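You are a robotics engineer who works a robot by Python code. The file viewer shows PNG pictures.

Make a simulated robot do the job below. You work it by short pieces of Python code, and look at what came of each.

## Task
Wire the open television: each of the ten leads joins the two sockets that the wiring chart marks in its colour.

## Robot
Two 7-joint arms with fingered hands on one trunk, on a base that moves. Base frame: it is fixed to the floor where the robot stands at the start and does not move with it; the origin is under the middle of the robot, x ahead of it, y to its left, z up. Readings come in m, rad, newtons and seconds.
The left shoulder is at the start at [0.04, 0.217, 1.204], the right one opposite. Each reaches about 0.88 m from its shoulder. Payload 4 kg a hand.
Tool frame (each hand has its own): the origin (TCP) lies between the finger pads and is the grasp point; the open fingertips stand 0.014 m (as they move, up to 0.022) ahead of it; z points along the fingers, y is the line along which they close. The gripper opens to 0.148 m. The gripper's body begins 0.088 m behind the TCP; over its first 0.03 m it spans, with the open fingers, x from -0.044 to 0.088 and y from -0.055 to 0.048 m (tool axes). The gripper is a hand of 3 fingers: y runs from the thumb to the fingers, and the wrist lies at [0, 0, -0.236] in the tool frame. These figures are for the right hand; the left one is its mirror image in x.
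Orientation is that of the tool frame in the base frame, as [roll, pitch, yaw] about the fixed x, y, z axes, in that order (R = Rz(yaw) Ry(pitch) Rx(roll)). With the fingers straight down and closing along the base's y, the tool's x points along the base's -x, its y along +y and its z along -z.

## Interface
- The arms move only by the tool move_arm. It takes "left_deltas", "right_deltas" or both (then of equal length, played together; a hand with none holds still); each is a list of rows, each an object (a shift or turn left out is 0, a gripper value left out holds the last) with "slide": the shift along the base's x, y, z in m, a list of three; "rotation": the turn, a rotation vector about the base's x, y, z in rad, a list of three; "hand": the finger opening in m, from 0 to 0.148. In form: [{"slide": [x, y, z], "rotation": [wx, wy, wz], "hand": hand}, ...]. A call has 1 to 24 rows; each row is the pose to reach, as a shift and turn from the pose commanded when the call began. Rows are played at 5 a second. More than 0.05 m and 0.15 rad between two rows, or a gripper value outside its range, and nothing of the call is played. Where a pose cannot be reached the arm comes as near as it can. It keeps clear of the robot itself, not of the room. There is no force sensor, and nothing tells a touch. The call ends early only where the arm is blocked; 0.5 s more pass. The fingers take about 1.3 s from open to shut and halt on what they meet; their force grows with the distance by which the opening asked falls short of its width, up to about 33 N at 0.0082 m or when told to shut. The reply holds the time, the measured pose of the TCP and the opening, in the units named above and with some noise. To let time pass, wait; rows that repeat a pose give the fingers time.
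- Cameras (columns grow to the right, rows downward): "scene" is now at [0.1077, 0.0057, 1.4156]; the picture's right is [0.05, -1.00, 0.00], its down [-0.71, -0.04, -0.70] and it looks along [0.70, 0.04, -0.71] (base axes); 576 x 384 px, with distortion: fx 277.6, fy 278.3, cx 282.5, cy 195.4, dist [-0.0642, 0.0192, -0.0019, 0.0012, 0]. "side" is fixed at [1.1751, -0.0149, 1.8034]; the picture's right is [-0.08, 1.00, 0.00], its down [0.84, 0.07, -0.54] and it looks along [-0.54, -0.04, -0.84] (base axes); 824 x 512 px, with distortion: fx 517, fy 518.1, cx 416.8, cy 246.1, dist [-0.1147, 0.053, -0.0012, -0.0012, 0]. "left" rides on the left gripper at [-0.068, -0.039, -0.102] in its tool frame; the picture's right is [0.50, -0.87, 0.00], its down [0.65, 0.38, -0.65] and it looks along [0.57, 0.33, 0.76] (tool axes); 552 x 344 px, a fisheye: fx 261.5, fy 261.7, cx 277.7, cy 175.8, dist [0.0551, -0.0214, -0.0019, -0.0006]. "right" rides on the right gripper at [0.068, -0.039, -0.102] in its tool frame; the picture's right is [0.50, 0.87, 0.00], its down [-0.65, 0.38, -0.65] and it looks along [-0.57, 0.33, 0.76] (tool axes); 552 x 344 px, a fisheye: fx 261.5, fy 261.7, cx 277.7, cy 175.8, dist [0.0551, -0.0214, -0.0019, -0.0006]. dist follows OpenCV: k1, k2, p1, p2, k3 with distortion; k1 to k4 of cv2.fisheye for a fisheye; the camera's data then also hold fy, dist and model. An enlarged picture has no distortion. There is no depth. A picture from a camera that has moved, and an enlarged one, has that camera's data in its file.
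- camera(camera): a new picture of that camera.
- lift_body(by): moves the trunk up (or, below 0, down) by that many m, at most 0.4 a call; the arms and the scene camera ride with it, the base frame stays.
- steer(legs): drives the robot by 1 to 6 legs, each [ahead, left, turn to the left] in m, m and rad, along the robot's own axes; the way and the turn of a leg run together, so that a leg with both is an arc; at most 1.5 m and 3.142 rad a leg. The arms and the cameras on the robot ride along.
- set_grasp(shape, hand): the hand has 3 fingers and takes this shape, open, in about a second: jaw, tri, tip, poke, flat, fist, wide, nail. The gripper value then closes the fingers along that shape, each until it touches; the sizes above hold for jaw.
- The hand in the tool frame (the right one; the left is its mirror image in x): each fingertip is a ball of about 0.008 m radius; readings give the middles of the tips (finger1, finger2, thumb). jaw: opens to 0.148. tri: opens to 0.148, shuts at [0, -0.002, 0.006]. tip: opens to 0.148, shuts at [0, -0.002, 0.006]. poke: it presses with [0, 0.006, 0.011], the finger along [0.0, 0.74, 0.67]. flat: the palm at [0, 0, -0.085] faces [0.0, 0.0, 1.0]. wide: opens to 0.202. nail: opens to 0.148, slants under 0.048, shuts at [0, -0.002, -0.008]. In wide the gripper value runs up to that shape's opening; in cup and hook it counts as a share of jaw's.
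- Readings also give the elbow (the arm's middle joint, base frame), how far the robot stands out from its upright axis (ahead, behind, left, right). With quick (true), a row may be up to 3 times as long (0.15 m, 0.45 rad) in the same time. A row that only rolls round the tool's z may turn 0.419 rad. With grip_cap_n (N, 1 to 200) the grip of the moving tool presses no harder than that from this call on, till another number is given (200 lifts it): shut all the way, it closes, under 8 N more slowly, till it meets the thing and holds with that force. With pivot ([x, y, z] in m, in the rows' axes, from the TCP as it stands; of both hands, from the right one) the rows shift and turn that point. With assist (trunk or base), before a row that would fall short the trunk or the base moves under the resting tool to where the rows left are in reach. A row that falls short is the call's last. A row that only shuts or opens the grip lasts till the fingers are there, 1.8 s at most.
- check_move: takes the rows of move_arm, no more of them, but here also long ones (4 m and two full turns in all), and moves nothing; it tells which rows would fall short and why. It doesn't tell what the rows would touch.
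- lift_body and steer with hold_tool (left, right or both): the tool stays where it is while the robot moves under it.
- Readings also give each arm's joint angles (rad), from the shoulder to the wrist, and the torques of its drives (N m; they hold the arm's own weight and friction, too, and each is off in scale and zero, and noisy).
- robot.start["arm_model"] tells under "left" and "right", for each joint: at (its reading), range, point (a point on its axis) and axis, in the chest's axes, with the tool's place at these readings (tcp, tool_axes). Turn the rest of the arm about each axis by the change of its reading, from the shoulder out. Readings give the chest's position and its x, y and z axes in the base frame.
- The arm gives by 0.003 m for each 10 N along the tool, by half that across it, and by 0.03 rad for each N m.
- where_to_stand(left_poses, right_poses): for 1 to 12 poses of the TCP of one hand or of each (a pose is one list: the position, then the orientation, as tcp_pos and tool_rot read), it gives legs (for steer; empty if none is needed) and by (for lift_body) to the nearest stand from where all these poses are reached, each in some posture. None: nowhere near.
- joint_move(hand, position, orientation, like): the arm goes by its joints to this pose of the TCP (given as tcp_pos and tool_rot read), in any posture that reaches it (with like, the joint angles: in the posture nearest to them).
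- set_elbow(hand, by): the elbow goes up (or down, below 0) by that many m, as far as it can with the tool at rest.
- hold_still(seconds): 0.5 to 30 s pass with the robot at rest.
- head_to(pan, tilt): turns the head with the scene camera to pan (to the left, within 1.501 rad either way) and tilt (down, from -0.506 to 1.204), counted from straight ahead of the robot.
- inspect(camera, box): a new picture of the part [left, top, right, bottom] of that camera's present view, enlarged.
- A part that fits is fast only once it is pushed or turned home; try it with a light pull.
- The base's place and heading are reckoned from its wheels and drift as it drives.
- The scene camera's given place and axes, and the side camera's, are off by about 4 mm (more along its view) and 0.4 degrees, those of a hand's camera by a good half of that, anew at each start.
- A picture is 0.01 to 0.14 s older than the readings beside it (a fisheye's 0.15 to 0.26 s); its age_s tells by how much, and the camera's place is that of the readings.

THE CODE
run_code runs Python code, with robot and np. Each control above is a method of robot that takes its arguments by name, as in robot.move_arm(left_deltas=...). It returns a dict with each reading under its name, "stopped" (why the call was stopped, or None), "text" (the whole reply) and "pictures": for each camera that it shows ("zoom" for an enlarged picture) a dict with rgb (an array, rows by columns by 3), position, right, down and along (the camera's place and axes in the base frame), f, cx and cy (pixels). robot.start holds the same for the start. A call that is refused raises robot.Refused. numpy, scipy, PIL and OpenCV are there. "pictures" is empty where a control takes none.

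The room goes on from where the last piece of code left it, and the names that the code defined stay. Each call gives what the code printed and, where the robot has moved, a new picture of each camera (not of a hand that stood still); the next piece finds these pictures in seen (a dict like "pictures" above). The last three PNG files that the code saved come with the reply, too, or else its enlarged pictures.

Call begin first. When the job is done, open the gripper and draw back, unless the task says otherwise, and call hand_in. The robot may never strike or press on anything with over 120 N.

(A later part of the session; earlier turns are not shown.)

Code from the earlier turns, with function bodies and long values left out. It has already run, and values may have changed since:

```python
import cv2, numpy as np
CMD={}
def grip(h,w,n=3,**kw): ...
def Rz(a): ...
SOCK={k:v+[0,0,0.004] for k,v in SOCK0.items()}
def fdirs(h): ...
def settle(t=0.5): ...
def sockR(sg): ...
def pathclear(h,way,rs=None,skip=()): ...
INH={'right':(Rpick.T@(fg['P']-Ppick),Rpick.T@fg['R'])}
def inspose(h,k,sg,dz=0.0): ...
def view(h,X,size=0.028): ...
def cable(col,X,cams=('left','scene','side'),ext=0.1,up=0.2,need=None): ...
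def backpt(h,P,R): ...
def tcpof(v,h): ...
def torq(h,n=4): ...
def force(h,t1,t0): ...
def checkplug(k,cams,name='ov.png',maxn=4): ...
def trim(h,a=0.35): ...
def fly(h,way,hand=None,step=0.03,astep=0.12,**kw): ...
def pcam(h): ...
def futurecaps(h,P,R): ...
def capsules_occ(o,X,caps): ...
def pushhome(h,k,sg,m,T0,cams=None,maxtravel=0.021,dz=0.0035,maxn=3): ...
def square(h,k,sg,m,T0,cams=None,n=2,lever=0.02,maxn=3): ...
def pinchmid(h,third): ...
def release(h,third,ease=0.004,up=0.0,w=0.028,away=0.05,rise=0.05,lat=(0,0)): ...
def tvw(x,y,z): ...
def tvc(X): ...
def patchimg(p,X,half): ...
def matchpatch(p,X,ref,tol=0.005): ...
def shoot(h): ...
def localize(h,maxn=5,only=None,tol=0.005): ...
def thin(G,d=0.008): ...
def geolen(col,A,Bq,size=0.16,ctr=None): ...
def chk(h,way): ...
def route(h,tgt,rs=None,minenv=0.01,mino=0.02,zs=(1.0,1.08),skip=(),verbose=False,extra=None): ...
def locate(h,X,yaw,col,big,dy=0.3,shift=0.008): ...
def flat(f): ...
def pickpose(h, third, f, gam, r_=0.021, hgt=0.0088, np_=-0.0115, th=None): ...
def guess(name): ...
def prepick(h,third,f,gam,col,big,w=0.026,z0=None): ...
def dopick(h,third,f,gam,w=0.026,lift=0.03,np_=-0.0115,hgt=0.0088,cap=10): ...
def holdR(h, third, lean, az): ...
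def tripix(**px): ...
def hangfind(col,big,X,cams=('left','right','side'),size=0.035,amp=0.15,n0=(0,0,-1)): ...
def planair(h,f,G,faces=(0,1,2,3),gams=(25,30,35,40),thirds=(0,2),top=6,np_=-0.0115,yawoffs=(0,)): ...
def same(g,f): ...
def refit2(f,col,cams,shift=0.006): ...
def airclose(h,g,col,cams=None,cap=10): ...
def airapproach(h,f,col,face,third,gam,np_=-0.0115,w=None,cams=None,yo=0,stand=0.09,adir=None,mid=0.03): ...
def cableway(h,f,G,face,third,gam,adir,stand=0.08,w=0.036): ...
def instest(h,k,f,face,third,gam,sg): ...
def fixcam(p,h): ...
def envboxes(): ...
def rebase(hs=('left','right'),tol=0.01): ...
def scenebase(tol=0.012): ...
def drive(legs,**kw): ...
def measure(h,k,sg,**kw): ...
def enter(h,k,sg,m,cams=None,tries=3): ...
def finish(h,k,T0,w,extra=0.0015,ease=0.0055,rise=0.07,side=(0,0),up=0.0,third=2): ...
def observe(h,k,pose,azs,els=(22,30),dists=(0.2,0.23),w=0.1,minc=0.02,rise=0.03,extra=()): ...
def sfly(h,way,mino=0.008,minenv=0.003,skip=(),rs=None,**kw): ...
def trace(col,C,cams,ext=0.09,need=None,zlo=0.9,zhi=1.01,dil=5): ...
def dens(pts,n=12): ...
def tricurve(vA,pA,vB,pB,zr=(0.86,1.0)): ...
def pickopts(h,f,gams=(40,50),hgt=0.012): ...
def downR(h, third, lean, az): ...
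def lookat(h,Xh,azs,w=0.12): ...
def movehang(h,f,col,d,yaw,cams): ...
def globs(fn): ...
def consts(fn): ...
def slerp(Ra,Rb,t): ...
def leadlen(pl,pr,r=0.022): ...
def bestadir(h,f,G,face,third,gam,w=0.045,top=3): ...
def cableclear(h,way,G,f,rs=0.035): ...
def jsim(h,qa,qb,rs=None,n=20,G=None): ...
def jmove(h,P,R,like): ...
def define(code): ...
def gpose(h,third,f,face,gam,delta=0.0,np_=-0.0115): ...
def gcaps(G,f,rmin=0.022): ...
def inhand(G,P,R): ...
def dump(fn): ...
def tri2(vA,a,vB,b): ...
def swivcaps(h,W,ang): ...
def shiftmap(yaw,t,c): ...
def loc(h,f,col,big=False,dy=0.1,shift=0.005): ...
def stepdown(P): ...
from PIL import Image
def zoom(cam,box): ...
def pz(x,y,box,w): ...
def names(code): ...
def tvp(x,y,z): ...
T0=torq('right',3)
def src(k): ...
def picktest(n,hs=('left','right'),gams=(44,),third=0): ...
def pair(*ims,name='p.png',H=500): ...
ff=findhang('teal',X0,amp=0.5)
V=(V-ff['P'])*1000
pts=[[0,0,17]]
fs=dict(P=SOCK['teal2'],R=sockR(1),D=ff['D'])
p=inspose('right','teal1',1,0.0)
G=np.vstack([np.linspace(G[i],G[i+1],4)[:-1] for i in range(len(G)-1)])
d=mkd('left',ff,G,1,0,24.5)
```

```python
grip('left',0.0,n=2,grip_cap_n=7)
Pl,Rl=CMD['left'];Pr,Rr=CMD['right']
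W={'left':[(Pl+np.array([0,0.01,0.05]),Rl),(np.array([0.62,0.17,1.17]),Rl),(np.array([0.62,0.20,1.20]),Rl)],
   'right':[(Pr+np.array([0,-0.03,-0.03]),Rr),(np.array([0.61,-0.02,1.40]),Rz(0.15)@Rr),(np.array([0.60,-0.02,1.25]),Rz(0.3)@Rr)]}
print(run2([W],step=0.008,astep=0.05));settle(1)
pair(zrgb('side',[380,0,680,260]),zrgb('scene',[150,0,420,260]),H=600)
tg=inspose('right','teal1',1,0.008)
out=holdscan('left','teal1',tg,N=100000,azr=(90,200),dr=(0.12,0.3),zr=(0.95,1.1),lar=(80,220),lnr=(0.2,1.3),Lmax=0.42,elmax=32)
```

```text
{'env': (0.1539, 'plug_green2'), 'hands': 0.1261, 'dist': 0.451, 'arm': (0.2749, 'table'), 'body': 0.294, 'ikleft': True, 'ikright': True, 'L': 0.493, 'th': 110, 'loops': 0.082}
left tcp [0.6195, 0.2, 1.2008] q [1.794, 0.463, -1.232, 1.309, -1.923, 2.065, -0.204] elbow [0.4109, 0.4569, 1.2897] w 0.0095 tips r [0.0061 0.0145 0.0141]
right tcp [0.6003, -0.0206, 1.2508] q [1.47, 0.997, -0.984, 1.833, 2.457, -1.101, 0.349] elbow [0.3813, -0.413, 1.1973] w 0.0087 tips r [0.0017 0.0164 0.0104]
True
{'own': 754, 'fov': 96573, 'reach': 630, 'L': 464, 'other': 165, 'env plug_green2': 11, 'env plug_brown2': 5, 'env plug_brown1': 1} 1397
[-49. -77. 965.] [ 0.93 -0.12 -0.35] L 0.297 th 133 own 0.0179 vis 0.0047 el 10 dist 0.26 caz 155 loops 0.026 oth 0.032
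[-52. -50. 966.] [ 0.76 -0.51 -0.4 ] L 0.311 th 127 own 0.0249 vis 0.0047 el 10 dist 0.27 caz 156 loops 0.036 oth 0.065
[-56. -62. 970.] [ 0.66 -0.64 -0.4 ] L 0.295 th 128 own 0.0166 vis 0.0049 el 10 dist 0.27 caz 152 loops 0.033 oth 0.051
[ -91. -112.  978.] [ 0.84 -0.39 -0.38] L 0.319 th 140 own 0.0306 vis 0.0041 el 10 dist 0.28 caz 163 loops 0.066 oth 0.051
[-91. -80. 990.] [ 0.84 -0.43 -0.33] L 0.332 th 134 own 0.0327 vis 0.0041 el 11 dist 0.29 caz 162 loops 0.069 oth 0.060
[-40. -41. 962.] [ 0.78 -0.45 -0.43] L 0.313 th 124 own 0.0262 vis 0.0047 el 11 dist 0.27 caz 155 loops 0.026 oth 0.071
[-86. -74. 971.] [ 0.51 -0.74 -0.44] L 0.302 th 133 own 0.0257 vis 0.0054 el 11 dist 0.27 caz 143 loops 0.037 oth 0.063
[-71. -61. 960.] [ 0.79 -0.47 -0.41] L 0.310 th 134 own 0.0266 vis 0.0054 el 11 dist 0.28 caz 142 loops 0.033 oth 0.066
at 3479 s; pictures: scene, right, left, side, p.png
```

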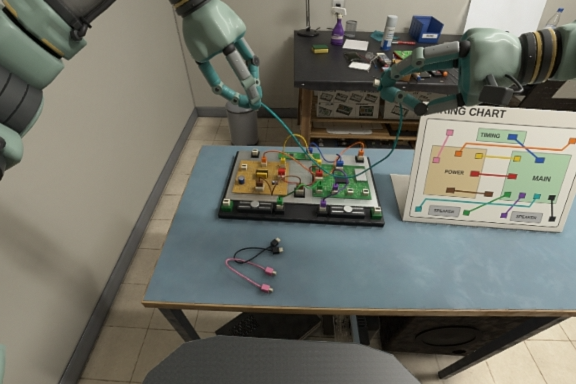

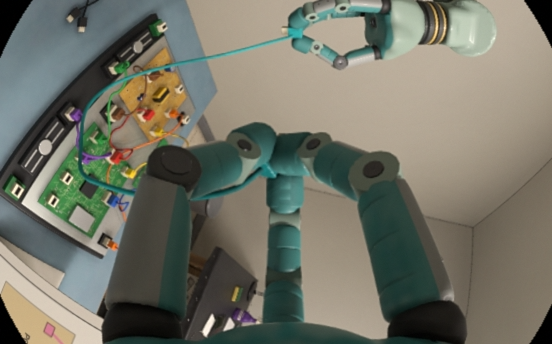

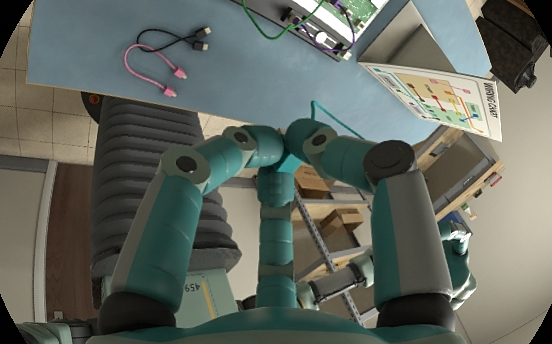

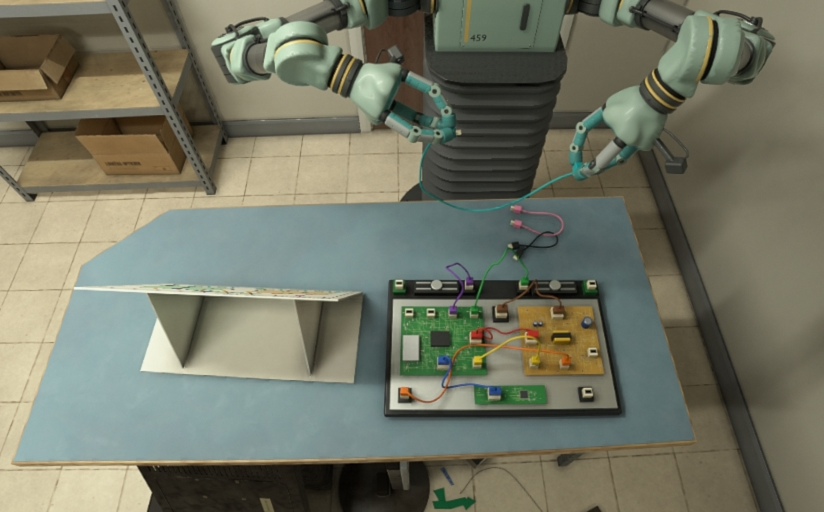

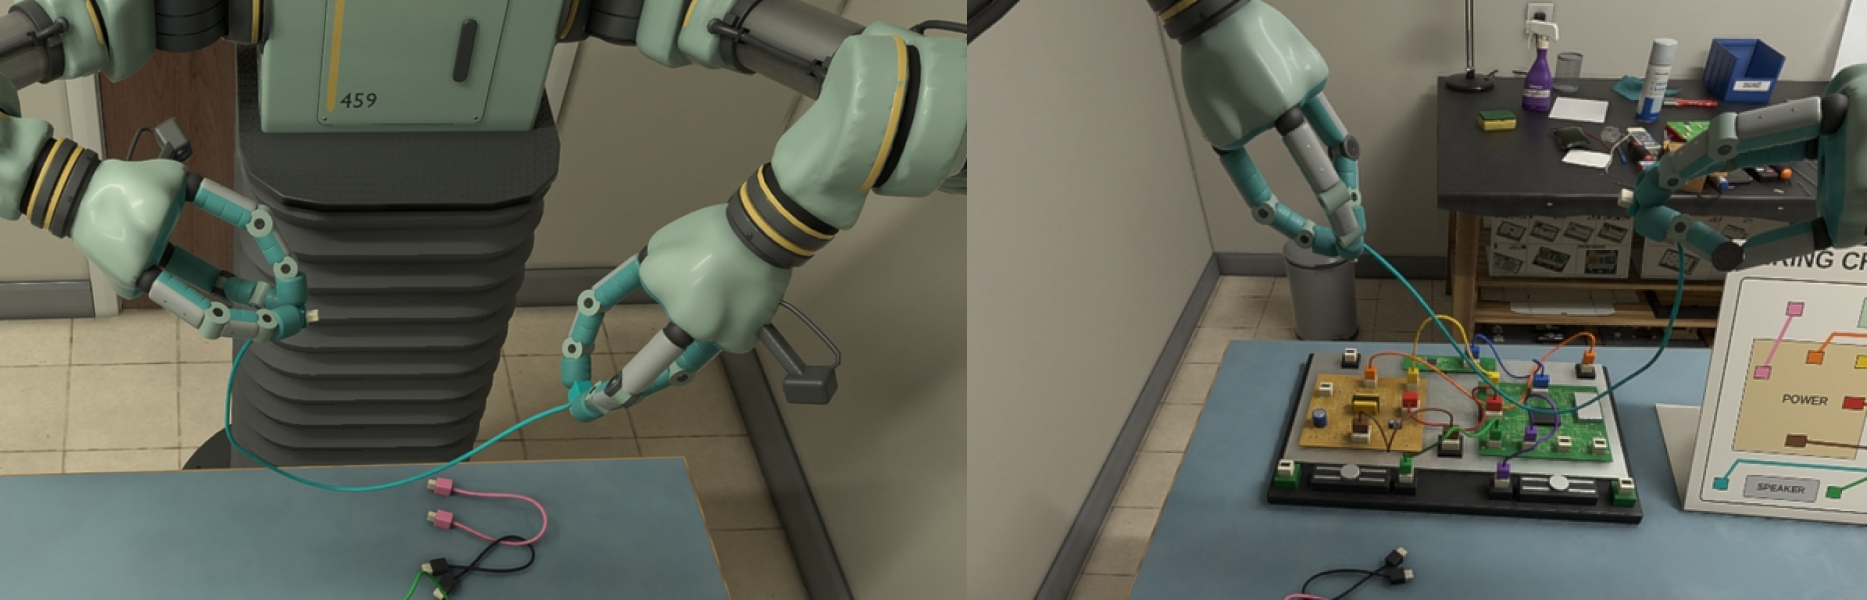

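```python
insinfo('left','teal2')
tgs={sg:inspose('left','teal2',sg,0.008) for sg in (1,-1)}
sg2=min(tgs,key=lambda s:(tgs[s][1]@fdirs('left')[0])[0]);tg=tgs[sg2];print('sg',sg2)
out=holdscan('right','teal2',tg,N=150000,azr=(200,300),dr=(0.12,0.3),zr=(0.95,1.12),lar=(180,300),lnr=(0.15,1.3),Lmax=0.42,elmax=40)
for a0 in range(200,310,10):
    s=[d for d in out if a0<=d['caz']<a0+10 and d['lo']>0.012]
    if s: b=max(s,key=lambda d:d['vis']);print(a0,len(s),'vis %(vis).4f el %(el).0f dist %(dist).2f'%b)
```

```text
left teal2 sg 1 third az 4 gap az -175 (0.0159, 'spkL') {'green': 0.081, 'purple': 0.168, 'brown': 0.05, 'red': 0.086, 'yellow': 0.074, 'blue': 0.183, 'orange': 0.076} None
left teal2 sg -1 third az -175 gap az 4 (0.0179, 'spkL') {'green': 0.091, 'purple': 0.202, 'brown': 0.063, 'red': 0.139, 'yellow': 0.179, 'blue': 0.274, 'orange': 0.162} (array([ 1.43,  0.66, -1.59,  1.7 , -2.39,  1.47,  1.7 ]), 0.48)
sg -1
{'fov': 138914, 'reach': 4608, 'own': 2232, 'L': 252, 'other': 111, 'env plug_purple2': 12, 'env plug_green2': 10, 'env plug_purple1': 4, 'env plug_brown2': 7} 3850
[-75.  94. 961.] [ 0.43  0.79 -0.44] L 0.268 th 113 own 0.0242 vis 0.0039 el 11 dist 0.25 caz 248 loops 0.015 oth 0.052
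[-142.   82.  955.] [-0.3   0.78 -0.54] L 0.293 th 127 own 0.0196 vis 0.0037 el 11 dist 0.26 caz 250 loops 0.043 oth 0.094
[-97.  93. 976.] [ 0.03  0.91 -0.41] L 0.269 th 114 own 0.0200 vis 0.0037 el 11 dist 0.26 caz 246 loops 0.025 oth 0.057
[-152.   51.  954.] [-0.16  0.81 -0.56] L 0.328 th 125 own 0.0244 vis 0.0036 el 10 dist 0.30 caz 251 loops 0.058 oth 0.130
[-91.  97. 958.] [ 0.17  0.81 -0.56] L 0.262 th 116 own 0.0086 vis 0.0036 el 12 dist 0.26 caz 245 loops 0.024 oth 0.052
[-64.  60. 951.] [ 0.19  0.75 -0.63] L 0.283 th 105 own 0.0027 vis 0.0036 el 12 dist 0.28 caz 247 loops 0.018 oth 0.080
[-75.  54. 955.] [ 0.4   0.74 -0.54] L 0.293 th 109 own 0.0098 vis 0.0036 el 11 dist 0.29 caz 251 loops 0.014 oth 0.087
[-109.   78.  955.] [-0.2   0.81 -0.56] L 0.271 th 118 own 0.0049 vis 0.0034 el 11 dist 0.27 caz 252 loops 0.022 oth 0.075
200 151 vis -0.0006 el 10 dist 0.26
210 258 vis 0.0005 el 13 dist 0.27
220 357 vis 0.0020 el 10 dist 0.29
230 428 vis 0.0030 el 12 dist 0.30
240 355 vis 0.0039 el 11 dist 0.25
250 329 vis 0.0037 el 11 dist 0.26
260 292 vis 0.0010 el 18 dist 0.22
270 113 vis -0.0003 el 21 dist 0.25
280 60 vis -0.0000 el 20 dist 0.30
290 47 vis 0.0016 el 16 dist 0.28
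300 22 vis 0.0009 el 23 dist 0.27
at 3479 s; pictures: none, as the robot has not moved
```

```python
E=eyepick('right',[d for d in out if d['th']<130],tg,minvis=0.002,top=10)
for d in E: print((d['R']@gapdir('right',0)).round(2),int(np.degrees(rollof(CMD['right'][1],d['R'],False))),round(d['th']))
print(CMD['right'][1]@gapdir('right',0),tg[1][:,2],(inspose('right','teal1',1,0)[1]@gapdir('right',0)).round(2))
```

```text
0 [-101.  130.  968.] [-0.25  0.83 -0.51] L 0.235 own 0.0251 vis 0.0023 el 16 dist 0.21 caz 254 loops 0.020 oth 0.031 [ 1.   0.2 -0.9  1.5  2.1 -1.5 -1.6] arms 0.174
1 [-85. 110. 961.] [ 0.13  0.86 -0.49] L 0.250 own 0.0237 vis 0.0033 el 12 dist 0.24 caz 251 loops 0.023 oth 0.043 [ 0.9  0.4 -1.   1.8  1.5 -1.  -1.3] arms 0.199
2 [-97.  93. 976.] [ 0.03  0.91 -0.41] L 0.269 own 0.0200 vis 0.0037 el 11 dist 0.26 caz 246 loops 0.025 oth 0.057 [ 0.9  0.5 -1.   1.8  1.8 -1.  -1.1] arms 0.228
3 [-75.  94. 961.] [ 0.43  0.79 -0.44] L 0.268 own 0.0242 vis 0.0039 el 11 dist 0.25 caz 248 loops 0.015 oth 0.052 [ 0.9  0.5 -1.2  2.   0.8 -0.9 -0.8] arms 0.210
4 [-125.  140.  996.] [-0.4   0.81 -0.43] L 0.249 own 0.0278 vis 0.0025 el 20 dist 0.22 caz 244 loops 0.039 oth 0.027 [ 1.   0.2 -0.9  1.4  2.3 -1.5 -1.3] arms 0.164
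5 [-91.  97. 958.] [ 0.17  0.81 -0.56] L 0.262 own 0.0086 vis 0.0036 el 12 dist 0.26 caz 245 loops 0.024 oth 0.052 [ 1.   0.5 -1.1  1.9  1.4 -1.  -0.9] arms 0.200
6 [-32.  80. 999.] [ 0.82  0.5  -0.28] L 0.299 own 0.0258 vis 0.0031 el 15 dist 0.24 caz 242 loops 0.019 oth 0.054 [ 1.2  0.4 -1.6  2.1  0.3 -1.5  0.4] arms 0.173
7 [-139.  118.  970.] [-0.34  0.75 -0.56] L 0.268 own 0.0109 vis 0.0031 el 17 dist 0.25 caz 243 loops 0.044 oth 0.049 [ 1.   0.3 -1.   1.5  2.2 -1.5 -1.1] arms 0.167
8 [-117.  128.  993.] [-0.19  0.85 -0.49] L 0.254 own 0.0208 vis 0.0028 el 20 dist 0.24 caz 243 loops 0.051 oth 0.030 [ 1.   0.3 -1.   1.6  2.  -1.3 -1.1] arms 0.176
9 [-142.   82.  955.] [-0.3   0.78 -0.54] L 0.293 own 0.0196 vis 0.0037 el 11 dist 0.26 caz 250 loops 0.043 oth 0.094 [ 0.9  0.4 -0.9  1.6  2.2 -1.5 -1.5] arms 0.212
160 candidates
[0.74 0.5  0.46] -104 122
[0.73 0.25 0.63] -108 117
[0.95 0.11 0.31] -83 114
[0.65 0.06 0.75] -110 113
[0.85 0.5  0.16] -85 123
[0.9  0.11 0.43] -91 116
[ 0.5  -0.39  0.77] -97 125
[0.88 0.46 0.08] -82 130
[0.92 0.33 0.23] -85 120
[0.72 0.56 0.4 ] -104 127
[ 0.4271 -0.3921 -0.8148] [ 0.3419 -0.0503 -0.9384] [0.94 0.1  0.33]
at 3479 s; pictures: none, as the robot has not moved
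```

```python
d=E[2]
W=plan_pair({'left':tg,'right':(d['P'],d['R'])},Lmax=0.40,lift=0.12,final=0.12)
W={h:W[h][:4] for h in W}
print({h:[tvc(w[0]).round().tolist() for w in W[h]] for h in W})
print(run2([W],step=0.010,astep=0.06));settle(1)
pair(zrgb('side',[420,100,720,360]),zrgb('scene',[130,60,400,300]),H=600)
```

```text
rolls {'left': -81, 'right': -83} {'left': False, 'right': False}
cost 0.00 {'hands': 0.057, 'L': np.float64(0.314), 'th': 113, 'loops': 0.104, 'left': 0.33, 'right': 0.58, 'arms': 0.057} 21
{'left': [[-32.0, 125.0, 1159.0], [-24.0, 149.0, 1119.0], [-16.0, 173.0, 1078.0], [-8.0, 197.0, 1038.0]], 'right': [[-81.0, -64.0, 1211.0], [-86.0, -12.0, 1173.0], [-91.0, 40.0, 1134.0], [-97.0, 93.0, 1096.0]]}
{'env': (0.1259, 'teal2'), 'hands': 0.0572, 'dist': 0.214, 'arm': (0.1444, 'table'), 'body': 0.222, 'ikleft': True, 'ikright': True, 'L': 0.34, 'th': 114, 'loops': 0.104}
left tcp [0.645, 0.2961, 1.0378] q [1.473, 0.632, -1.197, 1.73, -2.543, 2.021, 1.372] elbow [0.3873, 0.5075, 1.1757] w 0.0095 tips r [0.0061 0.0145 0.0141]
right tcp [0.5635, 0.1861, 1.0965] q [1.162, 0.499, -0.976, 1.888, 1.869, -1.065, -0.838] elbow [0.4578, -0.2637, 1.0764] w 0.0092 tips r [0.0038 0.0166 0.0104]
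True
at 3488 s; pictures: scene, right, left, side, p.png
```

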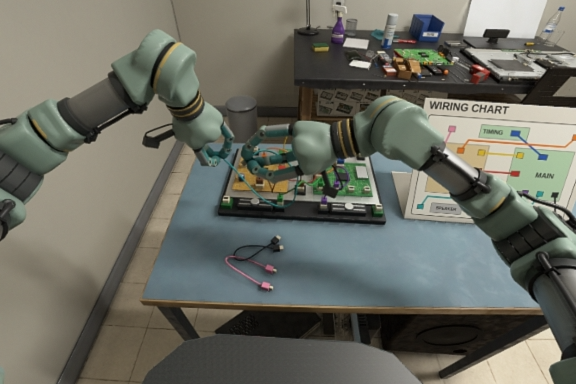

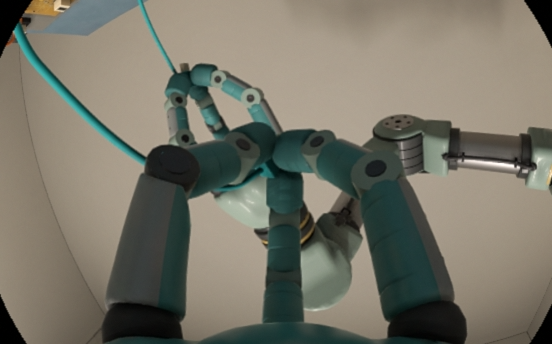

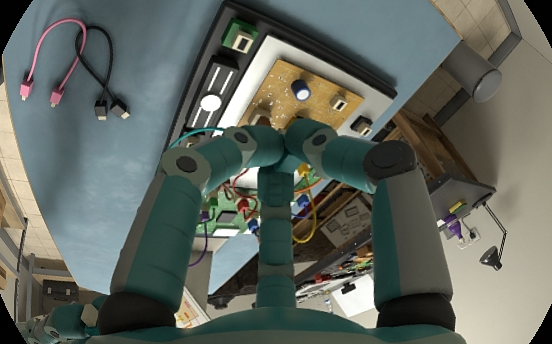

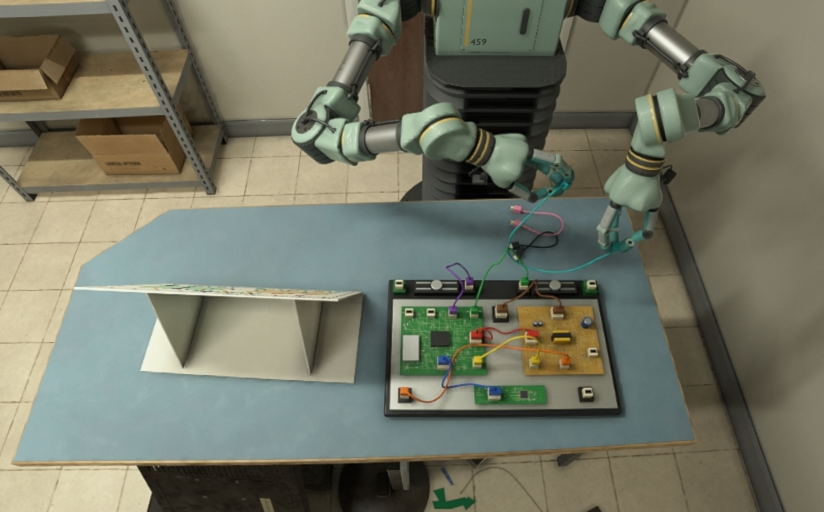

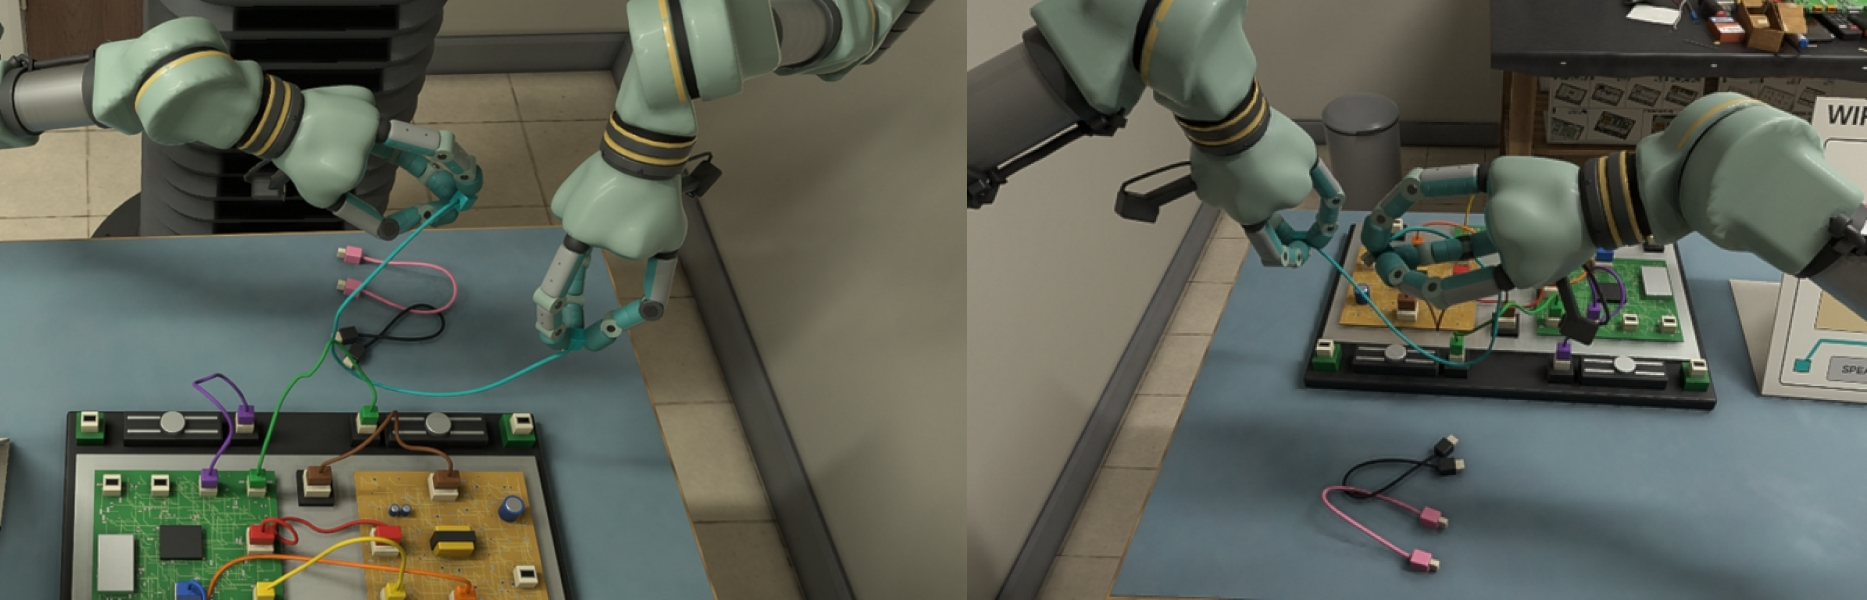

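```python
W={'left':[(tg[0]+np.array([0,0,0.04]),tg[1]),(tg[0]+np.array([0,0,0.006]),tg[1])],'right':[(d['P']+np.array([0,0,0.04]),d['R']),(d['P'],d['R'])]}
print(run2([W],step=0.008,env=0.004,skip=('teal2',)));settle(0.5)
pair(zrgb('side',[460,170,680,340]),view('right',SOCK['teal2'],0.06)['rgb'],H=560)
m=measure('left','teal2',sg2,search=True)
```

```text
{'env': (0.0294, 'spkL'), 'hands': 0.0571, 'dist': 0.147, 'arm': (0.0716, 'table'), 'body': 0.219, 'ikleft': True, 'ikright': True, 'L': 0.269, 'th': 115, 'loops': 0.025}
left tcp [0.6441, 0.2966, 0.9225] q [1.264, 0.644, -1.25, 1.735, -2.609, 1.792, 1.484] elbow [0.3716, 0.5107, 1.1097] w 0.0081 tips r [0.004  0.0152 0.0141]
right tcp [0.5635, 0.1865, 0.9744] q [0.909, 0.487, -0.99, 1.817, 1.772, -0.97, -1.105] elbow [0.421, -0.2678, 0.9966] w 0.0092 tips r [0.0038 0.0166 0.0104]
True
P [0.6533 0.2983 0.9085] n [ 0.0104 -0.0726 -0.9973] w [-0.0202 -0.9972  0.0724] inl 80/88 rms 0.051 [-0.0037 -0.0069 -0.0185  0.0056  0.0067  0.0163]
tip [0.93 0.97 4.71] rot [-4.2 -0.5 -5.3] inl 80/88 offs 0.02 in hand [ 0.76 -0.75 -0.87] [-4.3 -0.4 -5.2] creep 1.9 [1, 0]
at 3493 s; pictures: scene, right, left, side, p.png, ov.png
```

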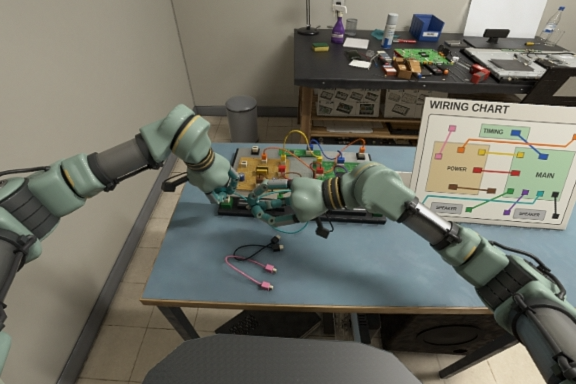

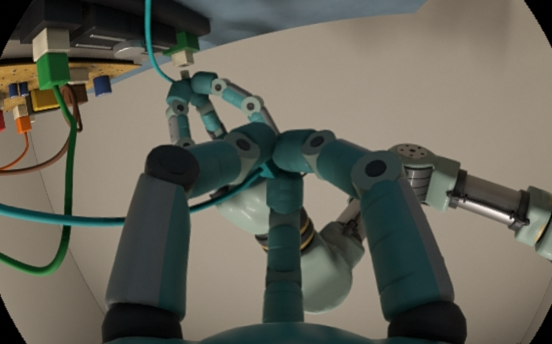

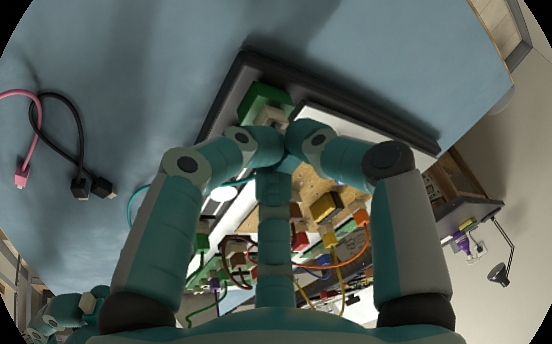

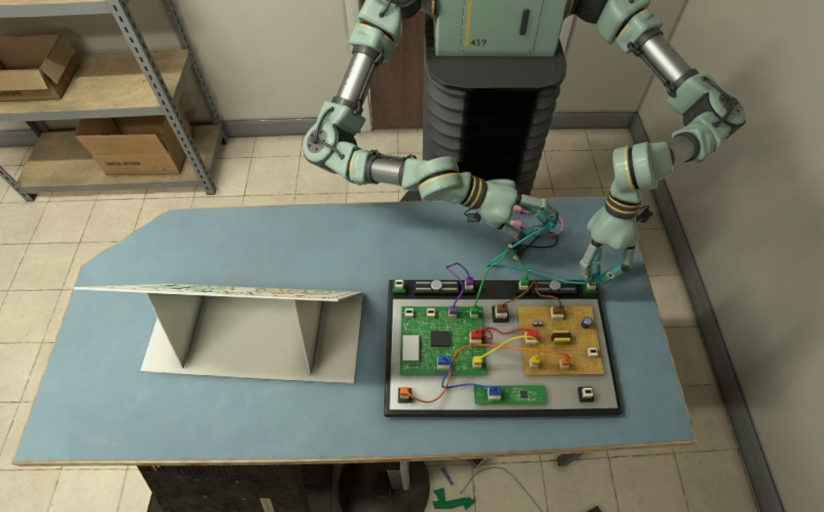

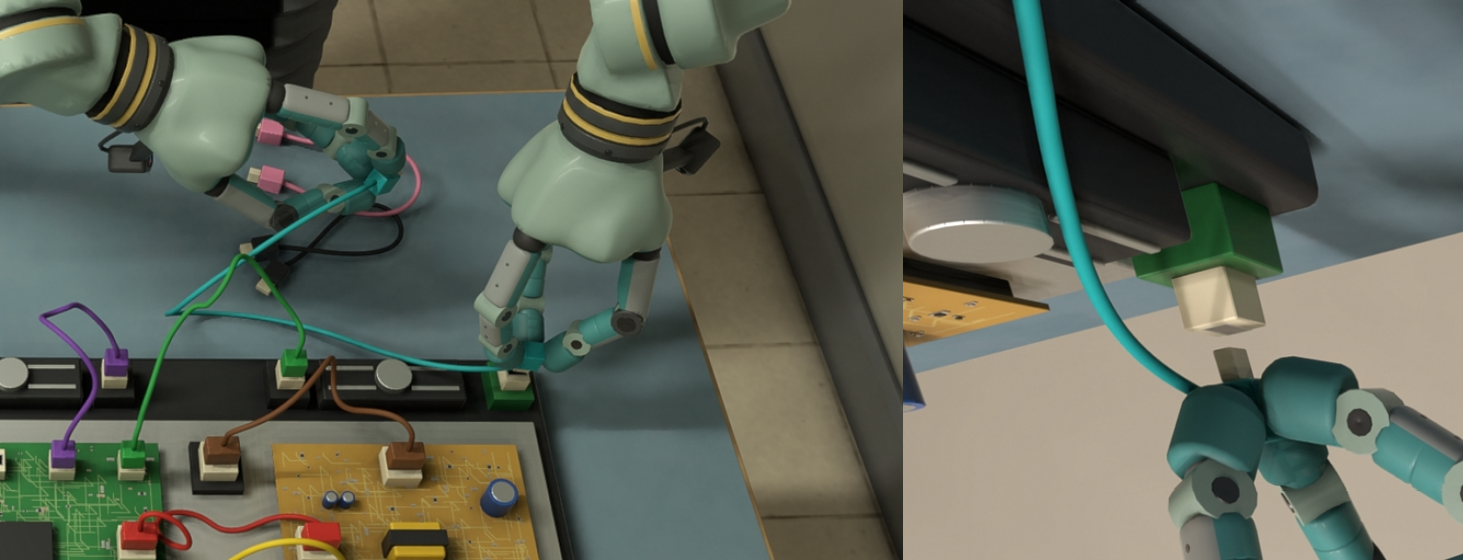

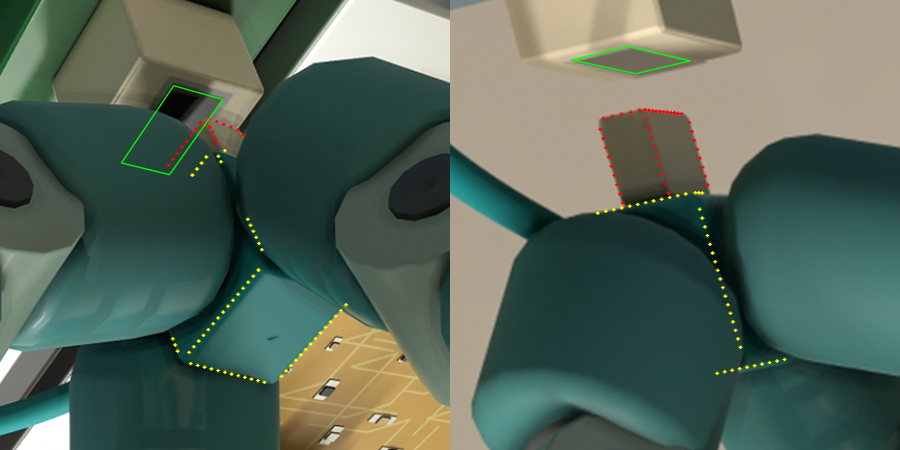

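```python
m,F=insert('left','teal2',sg2,m)
```

```text
tip [ 0.09 -0.68  2.83] rot [-0.1  0.2  0.3] inl 71/89 offs 0.08 in hand [-0.4   0.15  0.27] [0.1 0.2 0.2] creep 2.0 [1, 0]
tip [-0.61 -0.29 -1.35] rot [0.3 0.4 0.4] inl 70/74 offs 0.04 in hand [-0.46  0.52  0.92] [0.4 0.3 0. ] creep 0.8 [1, 0]
  F [-1.4  0.   4.1]
entered
True
tip [-0.53 -0.6  -2.37] rot [-1.7 -0.9 -0.6] inl 37/45 offs 0.04 in hand [ 1.04 -1.02  0.67] [-1.6 -0.9 -0.9] creep 2.4 [1, 0]
  travel 3.0 lat [0. 0.] F [-2.3  0.1  6.8]
tip [ 2.1  -4.09 -4.08] rot [-1.3 -1.9 -0.3] inl 36/41 offs 0.03 in hand [ 1.44 -0.91 -0.75] [ 0.6 -1.   0.2] creep 1.2 [0, 0]
  travel 6.0 lat [ 0. -0.] F [-3.6  0.9  9.6]
tip [ 1.21 -1.14 -8.78] rot [-1.3 -2.1  0.1] inl 30/32 offs 0.01 in hand [-0.57  0.72  0.84] [-0.1 -0.4  0.4] creep 2.6 [1, 0]
  travel 9.0 lat [ 0.1 -0. ] F [-3.6  0.5  8.2]
[[-11.9  -0.4 -10.9]
 [ -1.8  12.2 -10.4]
 [ -2.8 -11.4 -10.8]]
at 3508 s; pictures: scene, left, side, ov.png
```

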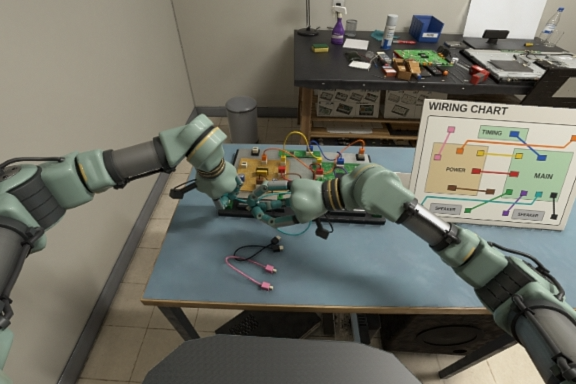

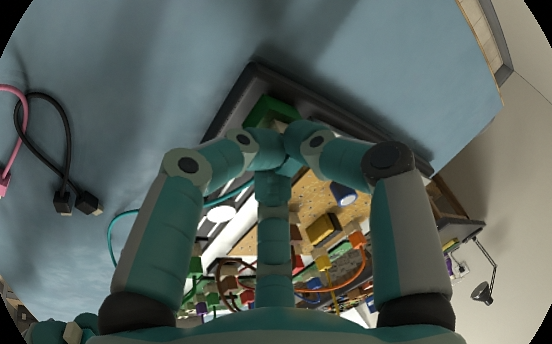

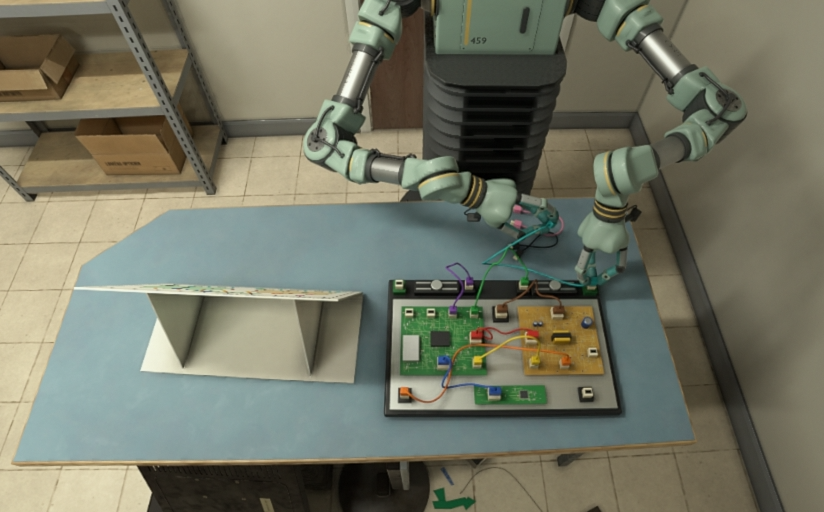

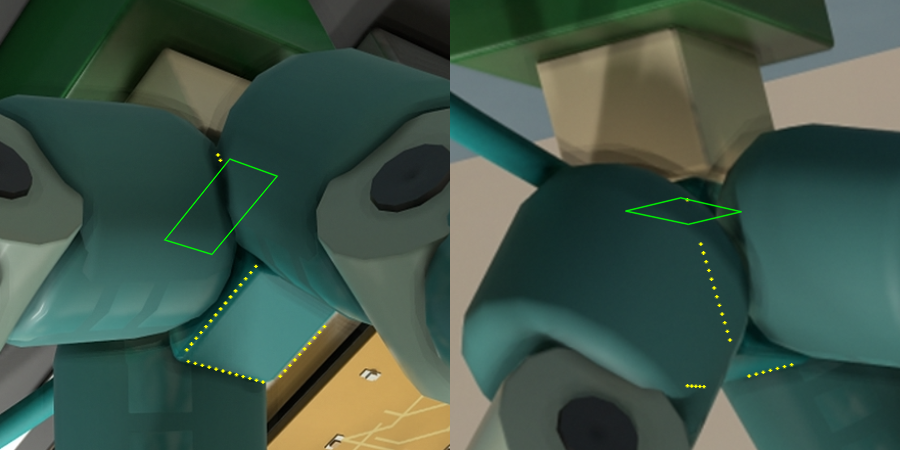

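```python
lastpush('left',T0,14,5)
release('left','teal2',0.026)
_=checkplug('teal2',('left','right'))
pair(view('right',SOCK['teal2'],0.02)['rgb'],view('left',SOCK['teal2'],0.02)['rgb'])
```

```text
last [-2.2  0.3  8.7]
last [-4.6  1.2 12.9]
last [-4.7  1.2 13. ]
last [-5.9  1.7 15.7]
ease [-1.  -1.5  5.5]
teal2 gap -0.39 mm [-0.3  -0.65 -8.59] [0.4 0.9 0.9] inl 118/134
at 3523 s; pictures: scene, left, side, ov.png, p.png
```

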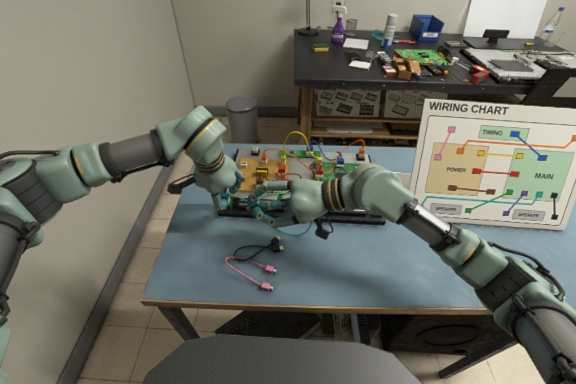

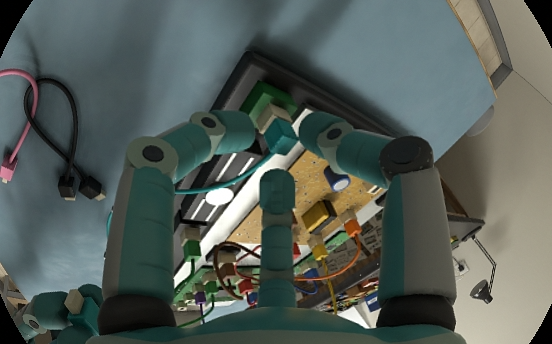

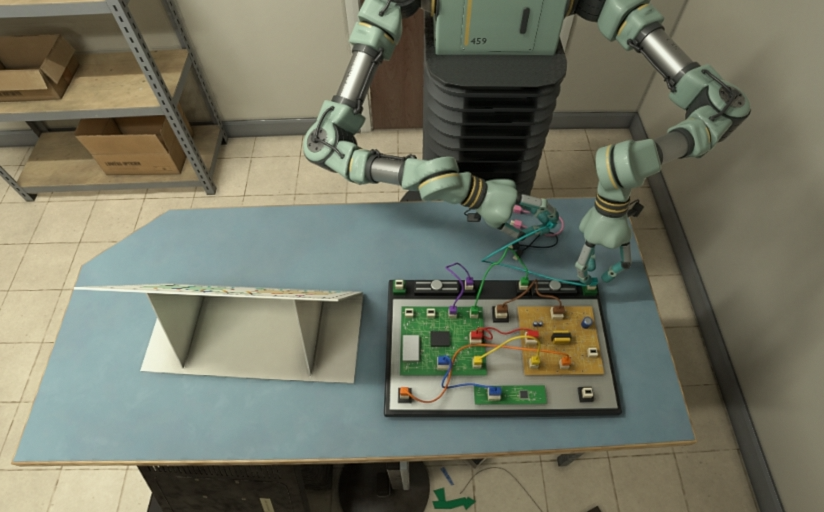

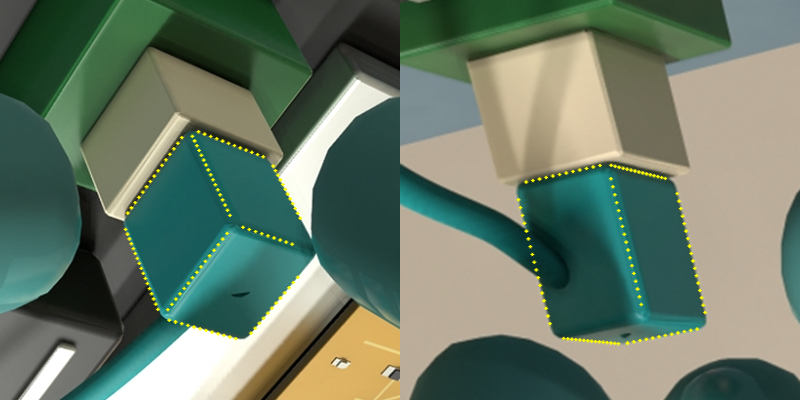

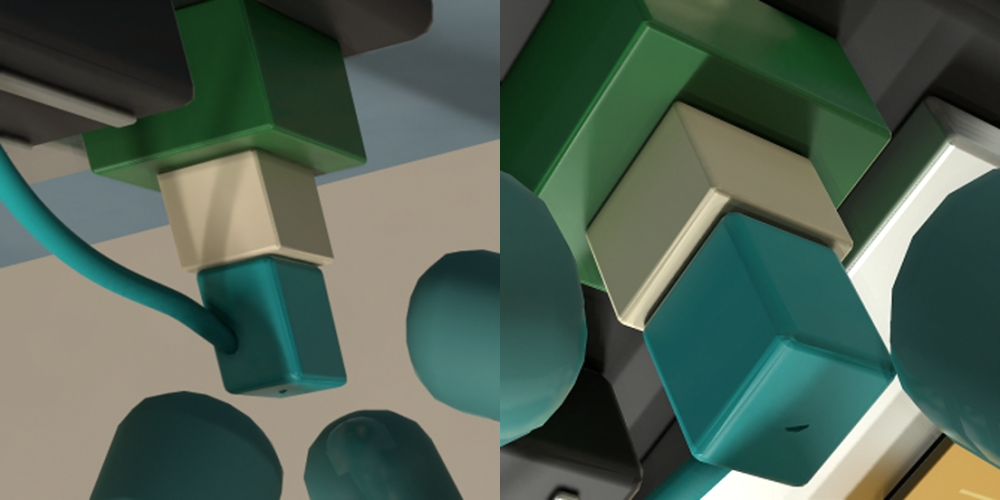

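```python
Pl,Rl=CMD['left']
run1('left',[(Pl+np.array([0,0.005,0.04]),Rl),(Pl+np.array([-0.02,0.10,0.13]),Rl)],step=0.012)
insinfo('right','teal1')
tg=inspose('right','teal1',1,0.008);Pr,Rr=CMD['right']
W=[(tvp(-90,90,1090),Rr),(tvp(-40,70,1190),slerp(Rr,tg[1],0.35)),(tvp(40,40,1230),slerp(Rr,tg[1],0.7)),(tvp(80,-10,1190),tg[1])]
print(pathclear('right',W),[np.round(tetherlen('right',w,'teal2'),2) for w in W])
run1('right',W,step=0.008,astep=0.05);settle(1)
pair(zrgb('side',[400,130,680,380]),zrgb('scene',[170,40,420,260]),H=600)
```

```text
left tcp [0.622, 0.3921, 1.0562] q [1.63, 0.831, -1.379, 1.759, -2.414, 1.955, 1.368] elbow [0.3391, 0.5642, 1.2176] w 0.0261 tips r [0.0214 0.0207 0.021 ]
right teal1 sg 1 third az -174 gap az 5 (0.0068, 'plug_purple1') {'green': 0.05, 'purple': 0.011, 'brown': 0.103, 'red': 0.066, 'yellow': 0.102, 'blue': 0.085, 'orange': 0.076} (array([ 1.44,  0.52, -1.55,  1.41,  1.67, -1.51, -0.73]), 0.92)
right teal1 sg -1 third az 5 gap az -174 (0.0004, 'plug_purple1') {'green': 0.038, 'purple': 0.001, 'brown': 0.091, 'red': 0.052, 'yellow': 0.025, 'blue': 0.034, 'orange': 0.054} None
{'ik': True, 'env': (0.0863, 'plug_green2'), 'other': 0.1371, 'arm': (0.0882, 'table'), 'q': array([ 1.9 ,  0.05, -1.45,  0.78,  2.17, -1.98, -0.73])} [array([0.3 , 1.51]), array([0.4 , 1.77]), array([0.46, 1.99]), array([0.46, 2.07])]
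right tcp [0.7465, 0.0995, 1.1879] q [1.904, 0.068, -1.44, 0.819, 2.175, -2.0, -0.693] elbow [0.4775, -0.1061, 1.3213] w 0.0001 tips r [0.0054 0.0093 0.005 ]
at 3587 s; pictures: scene, right, left, side, p.png
```

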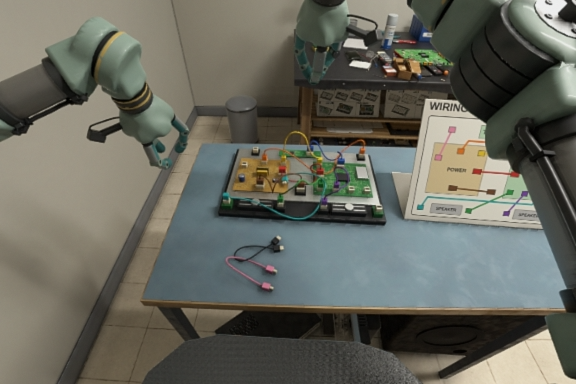

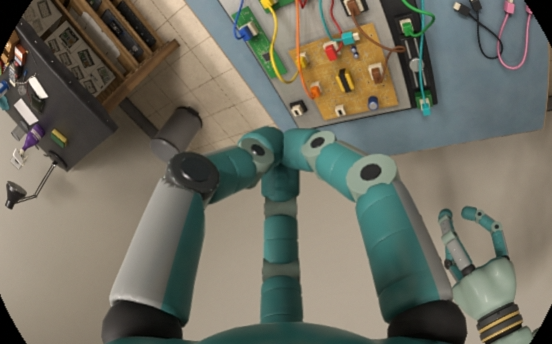

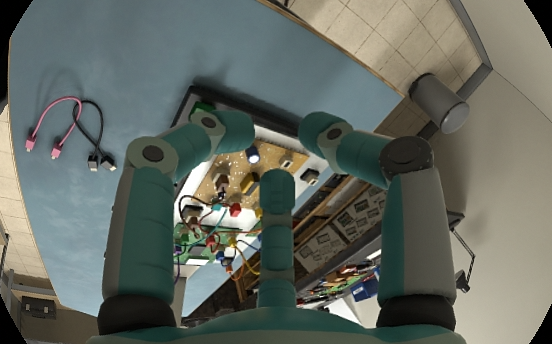

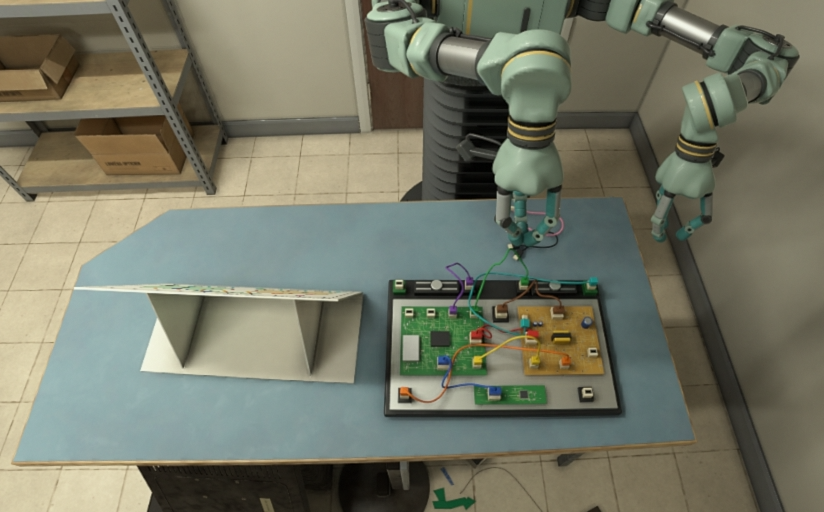

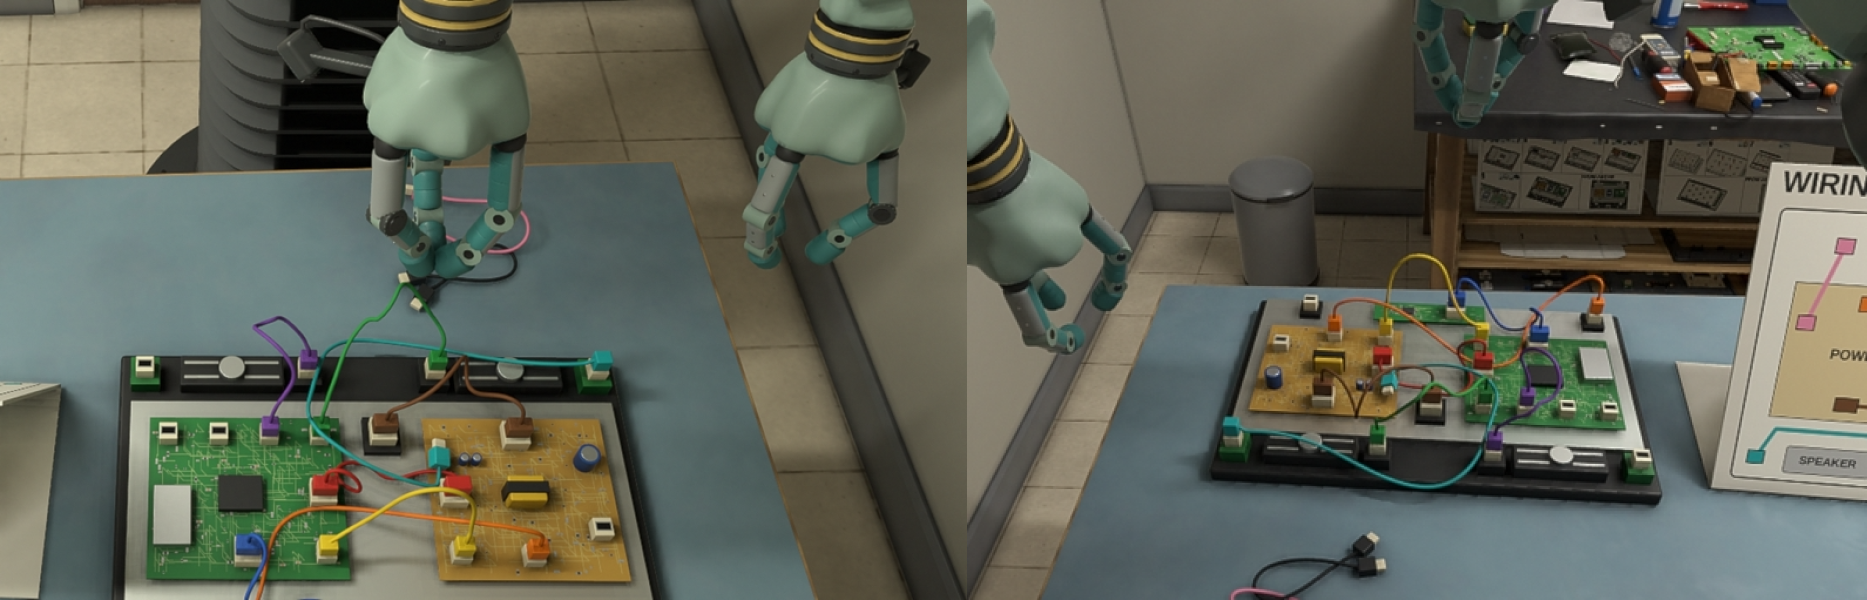

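```python
INH.pop('right',None);GAP.pop('right',None)
va=fixcam(zoom('side',[440,245,610,360]),'side');vb=fixcam(zoom('scene',[215,150,355,235]),'scene')
Image.fromarray(cv2.resize(va['rgb'],None,fx=1.5,fy=1.5)).save('a.png');Image.fromarray(cv2.resize(vb['rgb'],None,fx=2,fy=2)).save('b.png')
pair(zrgb('right',[280,0,450,120]),zrgb('left',[170,150,270,290]),H=560)
```

```text
at 3587 s; pictures: a.png, b.png, p.png
```

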